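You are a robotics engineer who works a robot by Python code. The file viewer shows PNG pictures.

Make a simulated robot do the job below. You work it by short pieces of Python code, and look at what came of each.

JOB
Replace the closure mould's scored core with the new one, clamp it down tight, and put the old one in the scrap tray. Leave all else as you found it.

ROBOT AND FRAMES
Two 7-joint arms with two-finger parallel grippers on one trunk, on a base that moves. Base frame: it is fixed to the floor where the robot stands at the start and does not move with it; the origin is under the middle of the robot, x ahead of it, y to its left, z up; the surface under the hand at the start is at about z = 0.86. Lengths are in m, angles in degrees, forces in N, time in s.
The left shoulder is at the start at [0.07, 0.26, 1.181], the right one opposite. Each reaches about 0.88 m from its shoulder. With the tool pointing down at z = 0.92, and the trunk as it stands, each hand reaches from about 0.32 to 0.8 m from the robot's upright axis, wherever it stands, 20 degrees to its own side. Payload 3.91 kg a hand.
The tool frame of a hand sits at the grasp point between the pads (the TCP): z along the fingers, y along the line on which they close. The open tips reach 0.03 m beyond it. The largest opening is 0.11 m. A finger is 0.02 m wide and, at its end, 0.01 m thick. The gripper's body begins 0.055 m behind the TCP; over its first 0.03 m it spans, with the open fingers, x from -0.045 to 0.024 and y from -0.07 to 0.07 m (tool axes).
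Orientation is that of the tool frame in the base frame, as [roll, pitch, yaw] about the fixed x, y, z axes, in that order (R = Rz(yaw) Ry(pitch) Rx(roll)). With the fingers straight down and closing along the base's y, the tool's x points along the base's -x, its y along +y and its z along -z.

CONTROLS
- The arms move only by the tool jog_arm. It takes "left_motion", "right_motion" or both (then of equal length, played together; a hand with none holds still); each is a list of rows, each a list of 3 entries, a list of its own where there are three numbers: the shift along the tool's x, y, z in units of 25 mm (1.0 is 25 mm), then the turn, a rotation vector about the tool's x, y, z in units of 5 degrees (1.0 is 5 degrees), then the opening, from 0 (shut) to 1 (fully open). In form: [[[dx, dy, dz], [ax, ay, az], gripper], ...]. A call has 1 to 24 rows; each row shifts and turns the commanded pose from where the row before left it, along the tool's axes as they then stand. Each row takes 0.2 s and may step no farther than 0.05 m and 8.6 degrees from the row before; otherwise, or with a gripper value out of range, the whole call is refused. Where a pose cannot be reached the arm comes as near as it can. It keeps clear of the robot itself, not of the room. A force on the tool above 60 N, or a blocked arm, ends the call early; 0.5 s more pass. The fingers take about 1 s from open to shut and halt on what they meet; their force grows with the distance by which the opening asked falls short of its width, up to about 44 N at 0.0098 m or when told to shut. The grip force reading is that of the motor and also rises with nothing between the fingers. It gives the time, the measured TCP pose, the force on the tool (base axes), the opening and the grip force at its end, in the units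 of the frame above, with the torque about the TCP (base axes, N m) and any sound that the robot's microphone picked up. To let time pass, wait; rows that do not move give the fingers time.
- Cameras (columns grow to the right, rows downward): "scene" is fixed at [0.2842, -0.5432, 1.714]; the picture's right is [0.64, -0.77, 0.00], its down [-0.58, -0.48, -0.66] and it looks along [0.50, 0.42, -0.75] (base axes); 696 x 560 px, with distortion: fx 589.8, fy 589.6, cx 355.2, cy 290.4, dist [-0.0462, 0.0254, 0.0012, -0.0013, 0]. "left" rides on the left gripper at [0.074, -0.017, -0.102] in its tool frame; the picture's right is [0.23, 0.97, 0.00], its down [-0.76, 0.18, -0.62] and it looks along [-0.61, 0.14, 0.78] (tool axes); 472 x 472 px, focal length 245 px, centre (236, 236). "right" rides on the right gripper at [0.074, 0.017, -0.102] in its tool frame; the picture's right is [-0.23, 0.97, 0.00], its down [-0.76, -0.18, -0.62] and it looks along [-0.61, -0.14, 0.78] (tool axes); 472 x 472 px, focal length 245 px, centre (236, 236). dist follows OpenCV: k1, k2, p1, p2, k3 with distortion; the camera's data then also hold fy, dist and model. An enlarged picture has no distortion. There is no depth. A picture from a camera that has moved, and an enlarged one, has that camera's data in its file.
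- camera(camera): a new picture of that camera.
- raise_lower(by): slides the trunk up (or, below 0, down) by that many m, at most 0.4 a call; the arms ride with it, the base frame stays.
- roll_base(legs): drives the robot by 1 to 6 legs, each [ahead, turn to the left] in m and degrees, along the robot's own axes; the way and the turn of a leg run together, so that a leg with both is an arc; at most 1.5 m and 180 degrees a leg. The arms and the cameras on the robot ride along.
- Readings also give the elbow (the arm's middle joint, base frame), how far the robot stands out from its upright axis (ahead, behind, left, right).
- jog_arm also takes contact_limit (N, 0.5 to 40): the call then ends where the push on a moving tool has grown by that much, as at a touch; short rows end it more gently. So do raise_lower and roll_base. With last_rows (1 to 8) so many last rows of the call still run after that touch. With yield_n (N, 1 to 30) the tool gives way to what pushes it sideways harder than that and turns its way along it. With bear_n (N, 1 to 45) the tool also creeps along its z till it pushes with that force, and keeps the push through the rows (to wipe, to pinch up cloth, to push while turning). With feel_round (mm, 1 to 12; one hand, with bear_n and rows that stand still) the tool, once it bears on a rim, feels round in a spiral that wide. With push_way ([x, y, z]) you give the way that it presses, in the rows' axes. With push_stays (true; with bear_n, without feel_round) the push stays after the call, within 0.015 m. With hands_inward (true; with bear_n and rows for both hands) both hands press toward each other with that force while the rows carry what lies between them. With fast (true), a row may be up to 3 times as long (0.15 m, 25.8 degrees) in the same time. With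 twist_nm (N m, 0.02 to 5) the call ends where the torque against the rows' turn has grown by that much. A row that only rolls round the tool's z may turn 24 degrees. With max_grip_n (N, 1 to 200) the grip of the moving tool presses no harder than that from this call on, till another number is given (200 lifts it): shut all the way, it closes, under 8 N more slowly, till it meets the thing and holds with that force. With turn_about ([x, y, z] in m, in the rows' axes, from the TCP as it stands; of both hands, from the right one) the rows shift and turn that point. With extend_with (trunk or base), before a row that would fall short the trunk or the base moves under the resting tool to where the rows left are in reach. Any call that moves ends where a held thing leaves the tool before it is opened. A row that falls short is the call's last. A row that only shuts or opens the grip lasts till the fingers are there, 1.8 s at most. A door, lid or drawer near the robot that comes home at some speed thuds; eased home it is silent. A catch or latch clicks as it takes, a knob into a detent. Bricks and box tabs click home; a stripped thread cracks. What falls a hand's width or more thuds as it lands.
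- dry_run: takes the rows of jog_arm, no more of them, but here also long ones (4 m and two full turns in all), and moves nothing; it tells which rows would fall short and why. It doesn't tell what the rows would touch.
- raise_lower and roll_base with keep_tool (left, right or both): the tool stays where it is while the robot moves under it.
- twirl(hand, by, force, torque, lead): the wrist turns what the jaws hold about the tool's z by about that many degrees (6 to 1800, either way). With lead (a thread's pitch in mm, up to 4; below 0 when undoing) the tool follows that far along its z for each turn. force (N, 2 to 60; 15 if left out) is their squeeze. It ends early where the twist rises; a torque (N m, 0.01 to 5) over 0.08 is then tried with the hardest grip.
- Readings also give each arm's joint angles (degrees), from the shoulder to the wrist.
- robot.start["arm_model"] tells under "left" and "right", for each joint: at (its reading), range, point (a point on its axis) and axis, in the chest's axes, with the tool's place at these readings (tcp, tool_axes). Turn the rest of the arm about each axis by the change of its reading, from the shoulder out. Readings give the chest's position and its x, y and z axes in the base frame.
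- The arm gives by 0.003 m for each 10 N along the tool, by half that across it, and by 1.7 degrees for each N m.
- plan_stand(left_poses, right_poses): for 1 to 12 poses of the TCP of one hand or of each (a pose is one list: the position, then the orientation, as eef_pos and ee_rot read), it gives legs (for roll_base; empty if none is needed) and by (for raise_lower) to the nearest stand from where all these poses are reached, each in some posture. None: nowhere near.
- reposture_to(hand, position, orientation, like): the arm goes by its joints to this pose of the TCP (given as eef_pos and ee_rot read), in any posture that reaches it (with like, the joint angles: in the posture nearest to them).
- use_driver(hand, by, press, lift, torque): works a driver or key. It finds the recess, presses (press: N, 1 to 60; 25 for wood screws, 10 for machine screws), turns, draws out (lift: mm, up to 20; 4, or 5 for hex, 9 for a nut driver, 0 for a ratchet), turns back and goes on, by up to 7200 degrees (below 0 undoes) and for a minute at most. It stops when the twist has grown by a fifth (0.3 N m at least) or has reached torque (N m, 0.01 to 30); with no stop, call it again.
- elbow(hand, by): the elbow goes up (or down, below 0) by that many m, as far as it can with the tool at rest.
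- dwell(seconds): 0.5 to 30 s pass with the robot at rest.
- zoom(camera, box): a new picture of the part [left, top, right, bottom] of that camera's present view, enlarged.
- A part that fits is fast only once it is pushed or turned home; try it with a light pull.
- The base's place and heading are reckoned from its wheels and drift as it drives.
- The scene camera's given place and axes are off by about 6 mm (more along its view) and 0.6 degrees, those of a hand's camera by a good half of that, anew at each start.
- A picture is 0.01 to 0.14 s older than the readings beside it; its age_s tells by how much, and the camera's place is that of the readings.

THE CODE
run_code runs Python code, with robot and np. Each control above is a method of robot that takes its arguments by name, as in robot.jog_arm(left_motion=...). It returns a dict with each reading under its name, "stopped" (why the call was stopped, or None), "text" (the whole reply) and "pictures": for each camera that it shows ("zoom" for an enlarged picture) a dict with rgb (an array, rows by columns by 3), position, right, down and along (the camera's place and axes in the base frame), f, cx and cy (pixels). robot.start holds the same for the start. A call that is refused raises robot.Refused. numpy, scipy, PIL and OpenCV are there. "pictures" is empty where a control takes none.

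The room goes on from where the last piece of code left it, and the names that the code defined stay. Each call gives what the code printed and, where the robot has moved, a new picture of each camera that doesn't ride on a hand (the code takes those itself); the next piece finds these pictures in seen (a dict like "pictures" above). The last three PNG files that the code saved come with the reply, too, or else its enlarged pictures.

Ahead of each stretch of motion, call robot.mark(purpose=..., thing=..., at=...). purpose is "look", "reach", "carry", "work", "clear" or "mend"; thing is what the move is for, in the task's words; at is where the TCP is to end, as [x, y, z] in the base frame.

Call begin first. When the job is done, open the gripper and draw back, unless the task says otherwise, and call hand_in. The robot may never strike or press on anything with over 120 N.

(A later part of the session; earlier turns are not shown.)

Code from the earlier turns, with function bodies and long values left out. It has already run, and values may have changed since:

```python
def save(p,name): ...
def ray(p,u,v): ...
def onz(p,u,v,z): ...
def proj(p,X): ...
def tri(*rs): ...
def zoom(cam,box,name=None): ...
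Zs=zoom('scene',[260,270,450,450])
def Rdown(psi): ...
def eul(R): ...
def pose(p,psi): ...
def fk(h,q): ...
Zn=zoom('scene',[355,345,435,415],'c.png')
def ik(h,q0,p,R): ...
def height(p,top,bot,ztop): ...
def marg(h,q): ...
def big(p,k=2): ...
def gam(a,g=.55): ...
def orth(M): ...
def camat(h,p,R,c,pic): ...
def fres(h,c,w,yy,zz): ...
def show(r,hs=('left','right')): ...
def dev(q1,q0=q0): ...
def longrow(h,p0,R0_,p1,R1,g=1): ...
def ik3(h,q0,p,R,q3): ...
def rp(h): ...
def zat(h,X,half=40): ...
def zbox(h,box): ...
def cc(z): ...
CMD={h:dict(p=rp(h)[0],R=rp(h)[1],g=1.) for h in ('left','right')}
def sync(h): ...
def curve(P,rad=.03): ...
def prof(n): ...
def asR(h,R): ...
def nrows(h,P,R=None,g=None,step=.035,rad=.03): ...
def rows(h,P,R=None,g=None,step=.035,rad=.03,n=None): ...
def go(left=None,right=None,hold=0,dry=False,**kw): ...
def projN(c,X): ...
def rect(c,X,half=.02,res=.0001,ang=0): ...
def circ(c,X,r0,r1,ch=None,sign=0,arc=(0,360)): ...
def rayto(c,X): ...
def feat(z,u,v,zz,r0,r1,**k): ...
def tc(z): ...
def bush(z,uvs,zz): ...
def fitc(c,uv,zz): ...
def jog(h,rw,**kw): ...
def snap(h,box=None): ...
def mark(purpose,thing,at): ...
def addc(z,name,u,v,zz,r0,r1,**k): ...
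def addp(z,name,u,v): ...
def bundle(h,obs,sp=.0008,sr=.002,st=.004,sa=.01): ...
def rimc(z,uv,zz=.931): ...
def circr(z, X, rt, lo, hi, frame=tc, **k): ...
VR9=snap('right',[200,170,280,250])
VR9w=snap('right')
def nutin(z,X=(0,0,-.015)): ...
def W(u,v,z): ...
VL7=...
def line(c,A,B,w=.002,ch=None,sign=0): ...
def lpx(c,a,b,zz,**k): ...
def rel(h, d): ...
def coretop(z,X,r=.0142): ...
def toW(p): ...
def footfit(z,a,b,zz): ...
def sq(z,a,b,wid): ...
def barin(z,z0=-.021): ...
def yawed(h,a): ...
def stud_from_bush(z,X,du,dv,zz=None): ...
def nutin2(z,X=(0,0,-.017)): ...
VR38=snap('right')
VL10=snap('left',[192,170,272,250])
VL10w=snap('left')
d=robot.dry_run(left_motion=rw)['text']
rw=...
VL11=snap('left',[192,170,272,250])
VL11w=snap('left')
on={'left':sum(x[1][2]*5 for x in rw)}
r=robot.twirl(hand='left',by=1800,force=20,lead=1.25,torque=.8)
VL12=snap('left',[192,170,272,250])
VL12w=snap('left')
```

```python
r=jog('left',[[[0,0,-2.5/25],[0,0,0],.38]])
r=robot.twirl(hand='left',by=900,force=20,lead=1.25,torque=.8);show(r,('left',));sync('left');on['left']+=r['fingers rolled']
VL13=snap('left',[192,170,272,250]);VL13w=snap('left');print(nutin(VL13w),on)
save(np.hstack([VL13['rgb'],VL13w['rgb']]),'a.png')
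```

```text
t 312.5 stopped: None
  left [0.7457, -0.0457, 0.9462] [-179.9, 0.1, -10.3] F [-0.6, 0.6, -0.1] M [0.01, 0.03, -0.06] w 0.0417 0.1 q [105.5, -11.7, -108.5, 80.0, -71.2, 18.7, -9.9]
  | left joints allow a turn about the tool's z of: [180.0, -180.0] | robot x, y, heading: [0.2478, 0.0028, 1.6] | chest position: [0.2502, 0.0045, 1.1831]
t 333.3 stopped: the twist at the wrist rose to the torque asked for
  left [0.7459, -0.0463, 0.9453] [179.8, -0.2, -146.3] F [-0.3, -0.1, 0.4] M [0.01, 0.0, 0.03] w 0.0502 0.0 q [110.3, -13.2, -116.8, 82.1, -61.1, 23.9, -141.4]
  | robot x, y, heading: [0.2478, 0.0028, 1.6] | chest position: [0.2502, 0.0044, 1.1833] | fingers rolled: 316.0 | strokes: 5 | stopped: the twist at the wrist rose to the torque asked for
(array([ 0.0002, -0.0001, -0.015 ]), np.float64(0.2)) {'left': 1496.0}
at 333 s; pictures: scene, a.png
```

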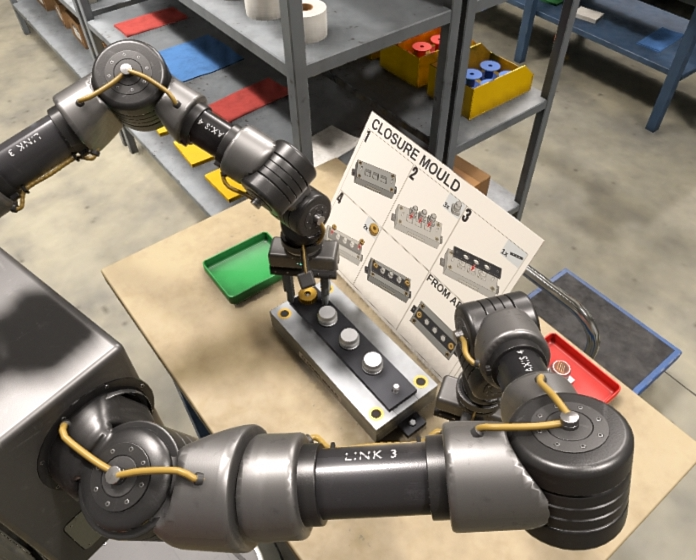

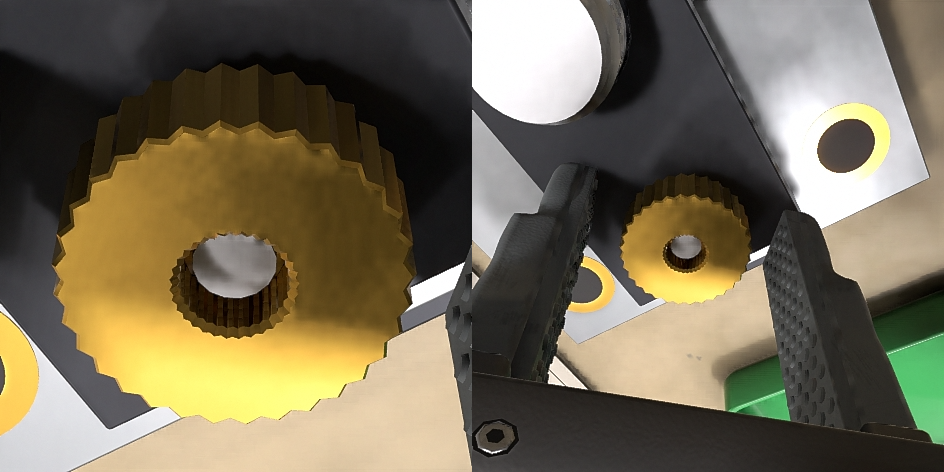

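```python
CMD['right']['R']=rp('right')[1]
p=CMD['right']['p'];pl=CMD['left']['p'];t=np.array([.697,-.281,.975]);print(rp('right')[0]-p)
mark('carry','right clamp nut',[.6965,-.2812,.953])
r=go(right=dict(P=[[p[0],p[1],.99],[t[0],t[1],.995],t],R=32,step=.025,rad=.03),left=dict(P=[pl+[0,0,.09],[.63,.2,1.09]],g=.6,step=.035,rad=.04))
VR39=snap('right',[100,50,380,330]);VR39b=snap('right',[200,155,280,235])
save(np.hstack([VR39['rgb'],VR39b['rgb']]),'a.png')
for z in (VR9w,VR39):
    print(stud_from_bush(z,[.7402,-.2992,.903],-.0471,.0079),stud_from_bush(z,[.7402,-.2992,.903],-.0471,.0079,zz=.9025)[1],'nut',nutin(z)[0],nutin2(z)[0])
    print('  c3',circr(z,[.7083,-.2243,.934],.0142,.0125,.0158,frame=cc,sign=-1))
```

```text
[-0.0004 -0.0006 -0.0008]
t 336.4 stopped: None
  left [0.6292, 0.2007, 1.0899] [179.9, -0.2, -146.3] F [-0.9, -1.1, 0.5] M [-0.02, 0.0, -0.01] w 0.0665 0.0 q [131.4, 29.1, -106.1, 132.5, -68.6, 29.8, -134.3]
  right [0.6963, -0.281, 0.975] [-180.0, 0.0, 31.9] F [-1.1, 0.5, -0.4] M [0.0, 0.01, -0.05] w 0.0325 43.9 q [118.6, 43.9, -119.9, 125.5, -70.9, 11.2, -42.1]
  | left joints allow a turn about the tool's z of: [30.0, -300.0] | right joints allow a turn about the tool's z of: [210.0, -130.0] | robot x, y, heading: [0.2478, 0.0028, 1.6] | chest position: [0.2512, 0.0062, 1.1839]
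  err mm [-0.8  0.7 -0.1]
  err mm [-0.7  0.   0. ]
(array([ 0.7419, -0.298 ,  0.9041]), array([ 0.0006,  0.0003, -0.0265])) [ 0.0001  0.     -0.0281] nut [ 0.0004  0.0003 -0.0171] [ 0.0002  0.0003 -0.0173]
  c3 (array([ 0.7083, -0.2236,  0.9325]), np.float64(0.06))
(array([ 0.7398, -0.2969,  0.9046]), array([ 0.0002,  0.0019, -0.0484])) [-0.0004  0.0016 -0.0505] nut [-0.001   0.0009 -0.0204] [-0.0005  0.0005 -0.0189]
  c3 (array([ 0.7067, -0.2221,  0.9346]), np.float64(0.03))
at 336 s; pictures: scene, a.png
```

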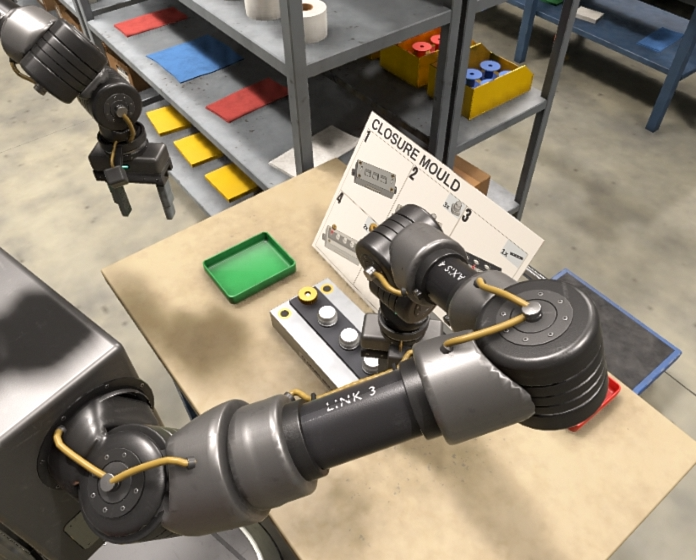

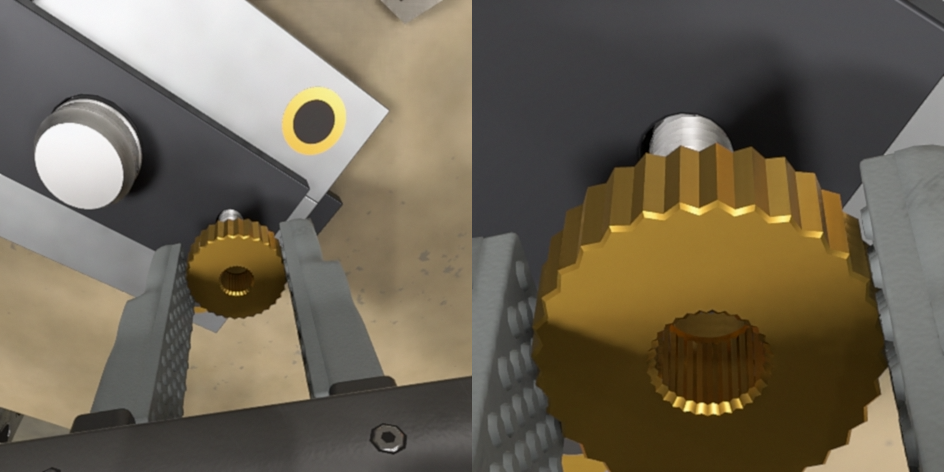

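```python
r=jog('right',[[[.3/25,-1.3/25,3/25],[0,0,0],0]]+[[[0,0,d/25],[0,0,0],0] for d in (4,3,2,2,2,2,2,2,2,2)],contact_limit=4)
VR40=snap('right',[200,170,280,250]);VR40w=snap('right');print(stud_from_bush(VR40w,[.7402,-.2992,.903],-.0471,.0079),nutin2(VR40w))
save(np.hstack([VR9['rgb'],VR40['rgb'],VR40w['rgb']]),'a.png')
```

```text
t 338.9 stopped: stopped in row 10 (right hand): the force on the tool changed by as much as was asked; the commanded pose now lies on the row's line, as far along as the tool got
  right [0.6968, -0.2805, 0.954] [-179.9, 0.0, 31.9] F [-0.1, -0.4, 0.7] M [0.06, 0.06, 0.04] w 0.0325 44.1 q [115.6, 43.7, -120.3, 125.3, -69.8, 8.2, -42.0]
  | right joints allow a turn about the tool's z of: [210.0, -130.0] | robot x, y, heading: [0.2478, 0.0028, 1.6] | chest position: [0.2506, 0.0051, 1.1841] | stopped in row 10 (right hand): the force on the tool changed by as much as was asked; the commanded pose now lies on the row's line, as far along as the tool got
(array([ 0.7413, -0.2975,  0.9042]), array([ 0.0004,  0.0004, -0.0278])) (array([-0.0004,  0.0005, -0.0188]), np.float64(0.27))
at 339 s; pictures: scene, a.png
```

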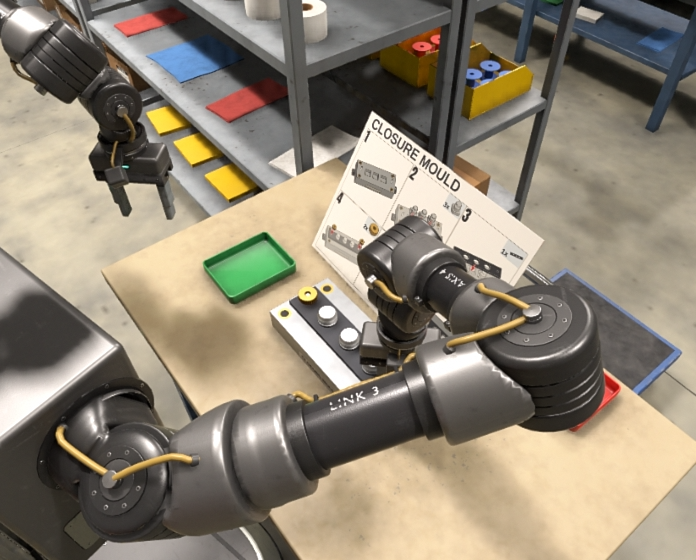

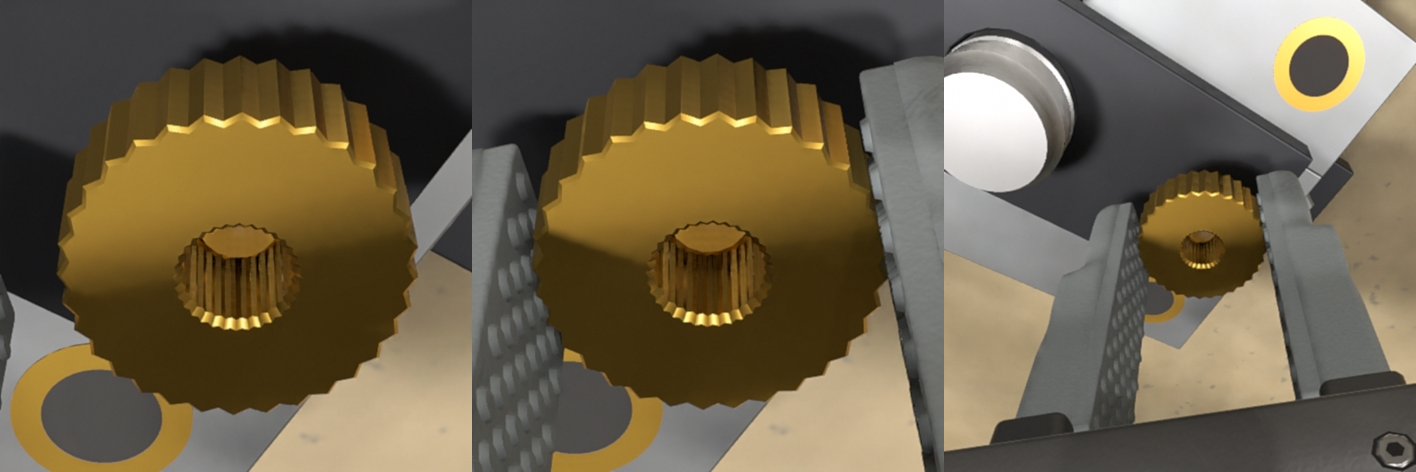

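```python
rw=[[[0,0,0],[0,0,a/5],0] for a in (6,12,16,16,16,16,16,16,16,16,10,4)]
assert 'every row' in robot.dry_run(right_motion=rw)['text']
mark('work','right clamp nut',[.6965,-.281,.947])
r=jog('right',rw,bear_n=5,twist_nm=.4);on['right']=160
VR41=snap('right',[200,170,280,250])
if r['stopped'] is None:
    r=robot.twirl(hand='right',by=1800,force=20,lead=1.25,torque=.8);show(r,('right',));sync('right');on['right']+=r['fingers rolled']
VR42=snap('right',[200,170,280,250]);VR42w=snap('right');print(nutin(VR42w),on)
save(np.hstack([VR41['rgb'],VR42['rgb'],VR42w['rgb']]),'a.png')
```

```text
t 341.7 stopped: None
  right [0.6947, -0.2814, 0.9532] [180.0, -0.1, -128.2] F [-5.4, -2.5, 2.9] M [0.0, 0.01, 0.01] w 0.0325 44.1 q [109.3, 45.8, -110.4, 125.1, -77.4, 7.3, 117.7]
  | right joints allow a turn about the tool's z of: [50.0, -290.0] | robot x, y, heading: [0.2478, 0.0028, 1.6] | chest position: [0.2488, 0.0042, 1.1822]
t 405.8 stopped: it turns too hard, or the strokes slip, at about 0.73 N m
  right [0.6954, -0.2813, 0.9475] [-180.0, -0.2, -19.0] F [0.5, 0.0, 0.4] M [0.03, -0.06, -0.01] w 0.0507 0.0 q [101.1, 47.2, -99.3, 124.9, -84.8, 5.3, 8.3]
  | robot x, y, heading: [0.2478, 0.0028, 1.6] | chest position: [0.251, 0.0048, 1.183] | fingers rolled: 1292.0 | strokes: 10 | stopped: it turns too hard, or the strokes slip, at about 0.73 N m
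(array([ 0.0006,  0.0002, -0.0166]), np.float64(0.24)) {'left': 1496.0, 'right': 1452.0}
at 406 s; pictures: scene, a.png
```

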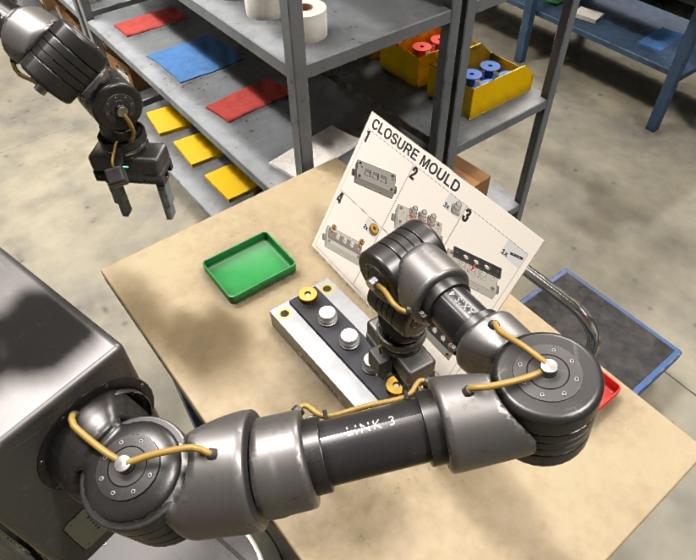

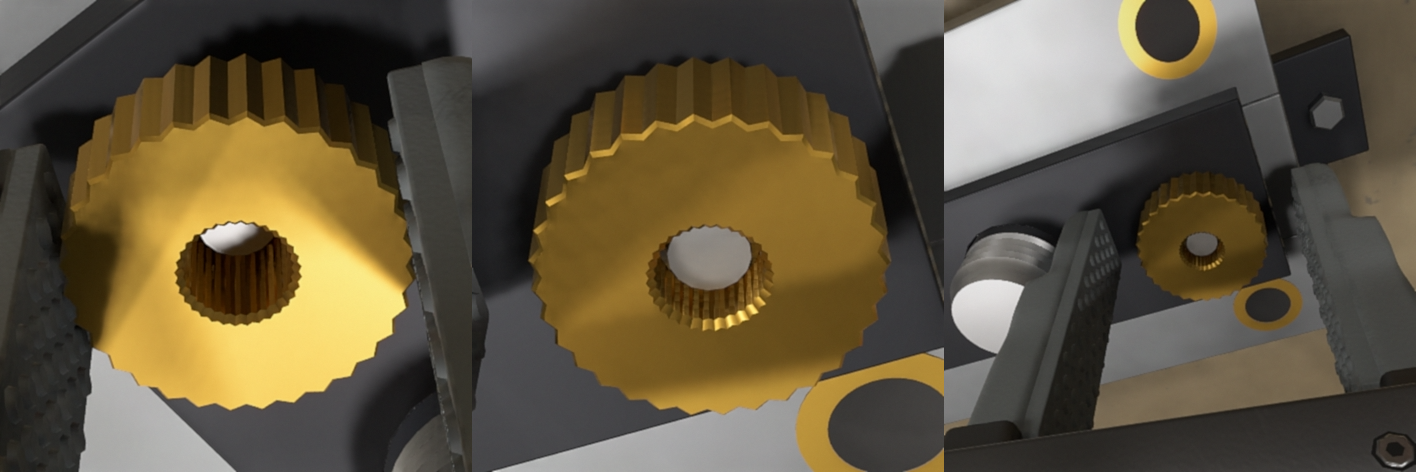

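```python
p=CMD['right']['p'];t=[.655,-.385,1.03]
mark('clear','right clamp nut',t)
r=go(right=dict(P=[p+[0,0,.07],t],g=.6,step=.03,rad=.035))
Zf=zoom('scene',[260,270,450,450]);Zn2=zoom('scene',[355,345,435,415]);Zr2=zoom('scene',[490,320,640,440],'c.png')
save(np.hstack([Zs['rgb'],Zf['rgb']]),'a.png');save(np.hstack([Zn['rgb'],Zn2['rgb']]),'b.png')
```

```text
t 407.7 stopped: None
  right [0.6551, -0.3834, 1.0286] [-179.7, -0.2, -19.1] F [-0.3, -0.7, -0.1] M [0.02, 0.0, 0.04] w 0.0658 0.0 q [136.3, 60.4, -127.5, 129.2, -79.7, 18.9, -5.8]
  | right joints allow a turn about the tool's z of: [170.0, -160.0] | robot x, y, heading: [0.2478, 0.0028, 1.6] | chest position: [0.2508, 0.0046, 1.1827]
  err mm [ 0.1  1.6 -1.4]
at 408 s; pictures: scene, c.png, a.png, b.png
```

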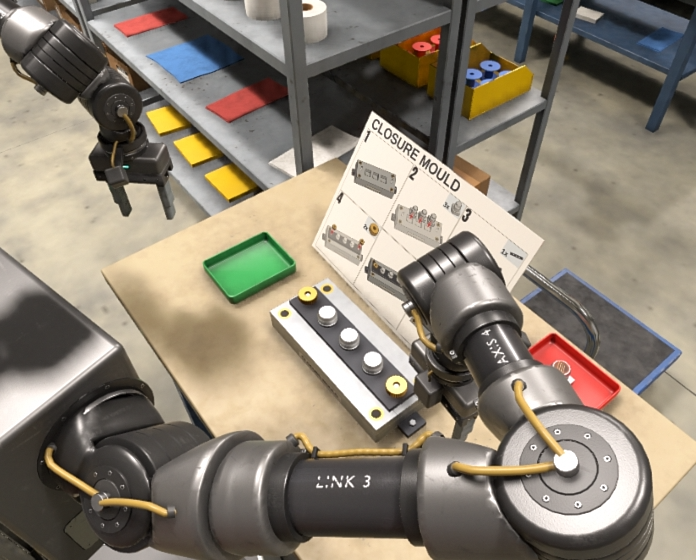

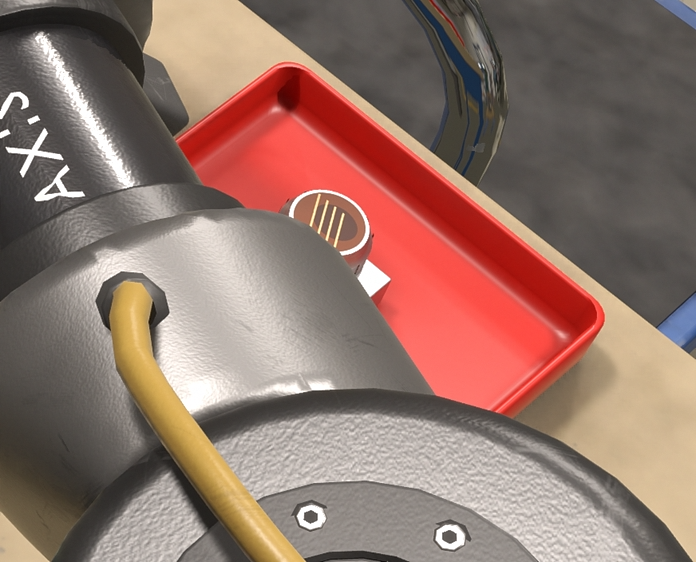

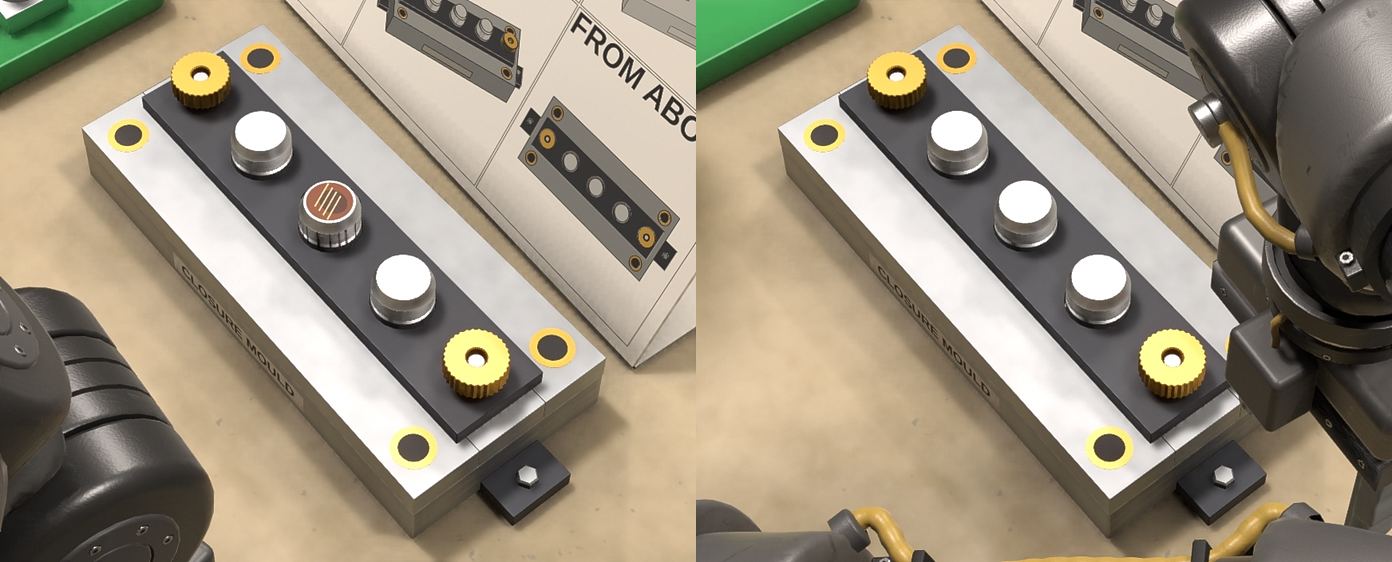

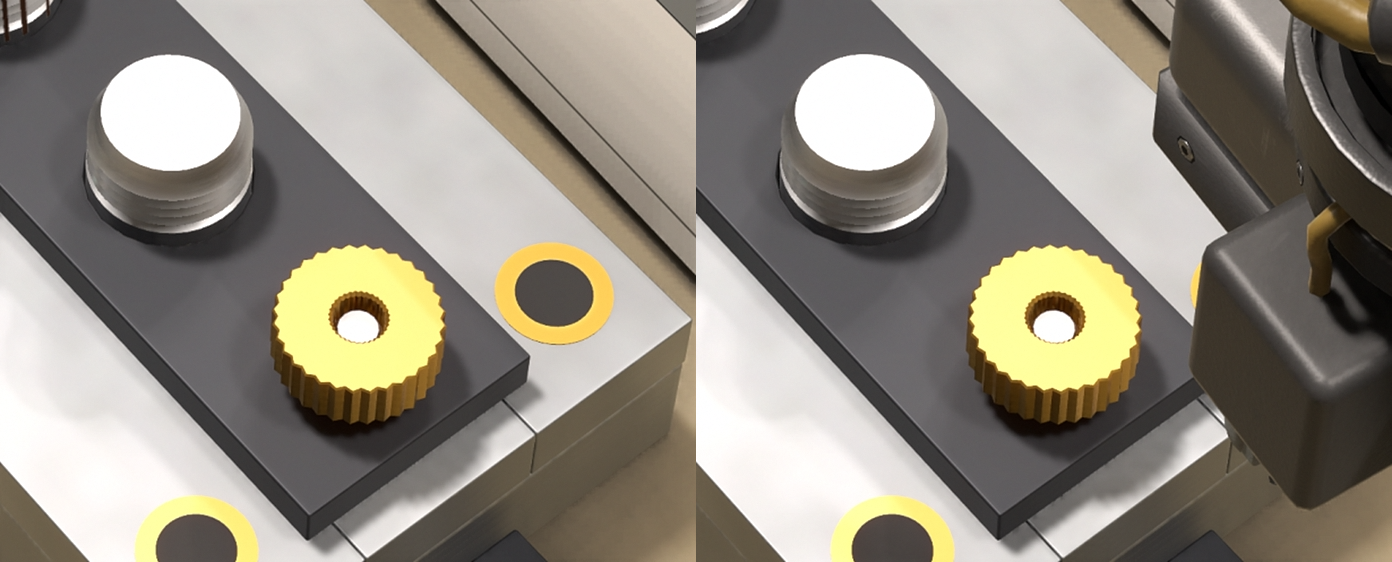

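Request:
hand_in()

```text
Handed in.
```

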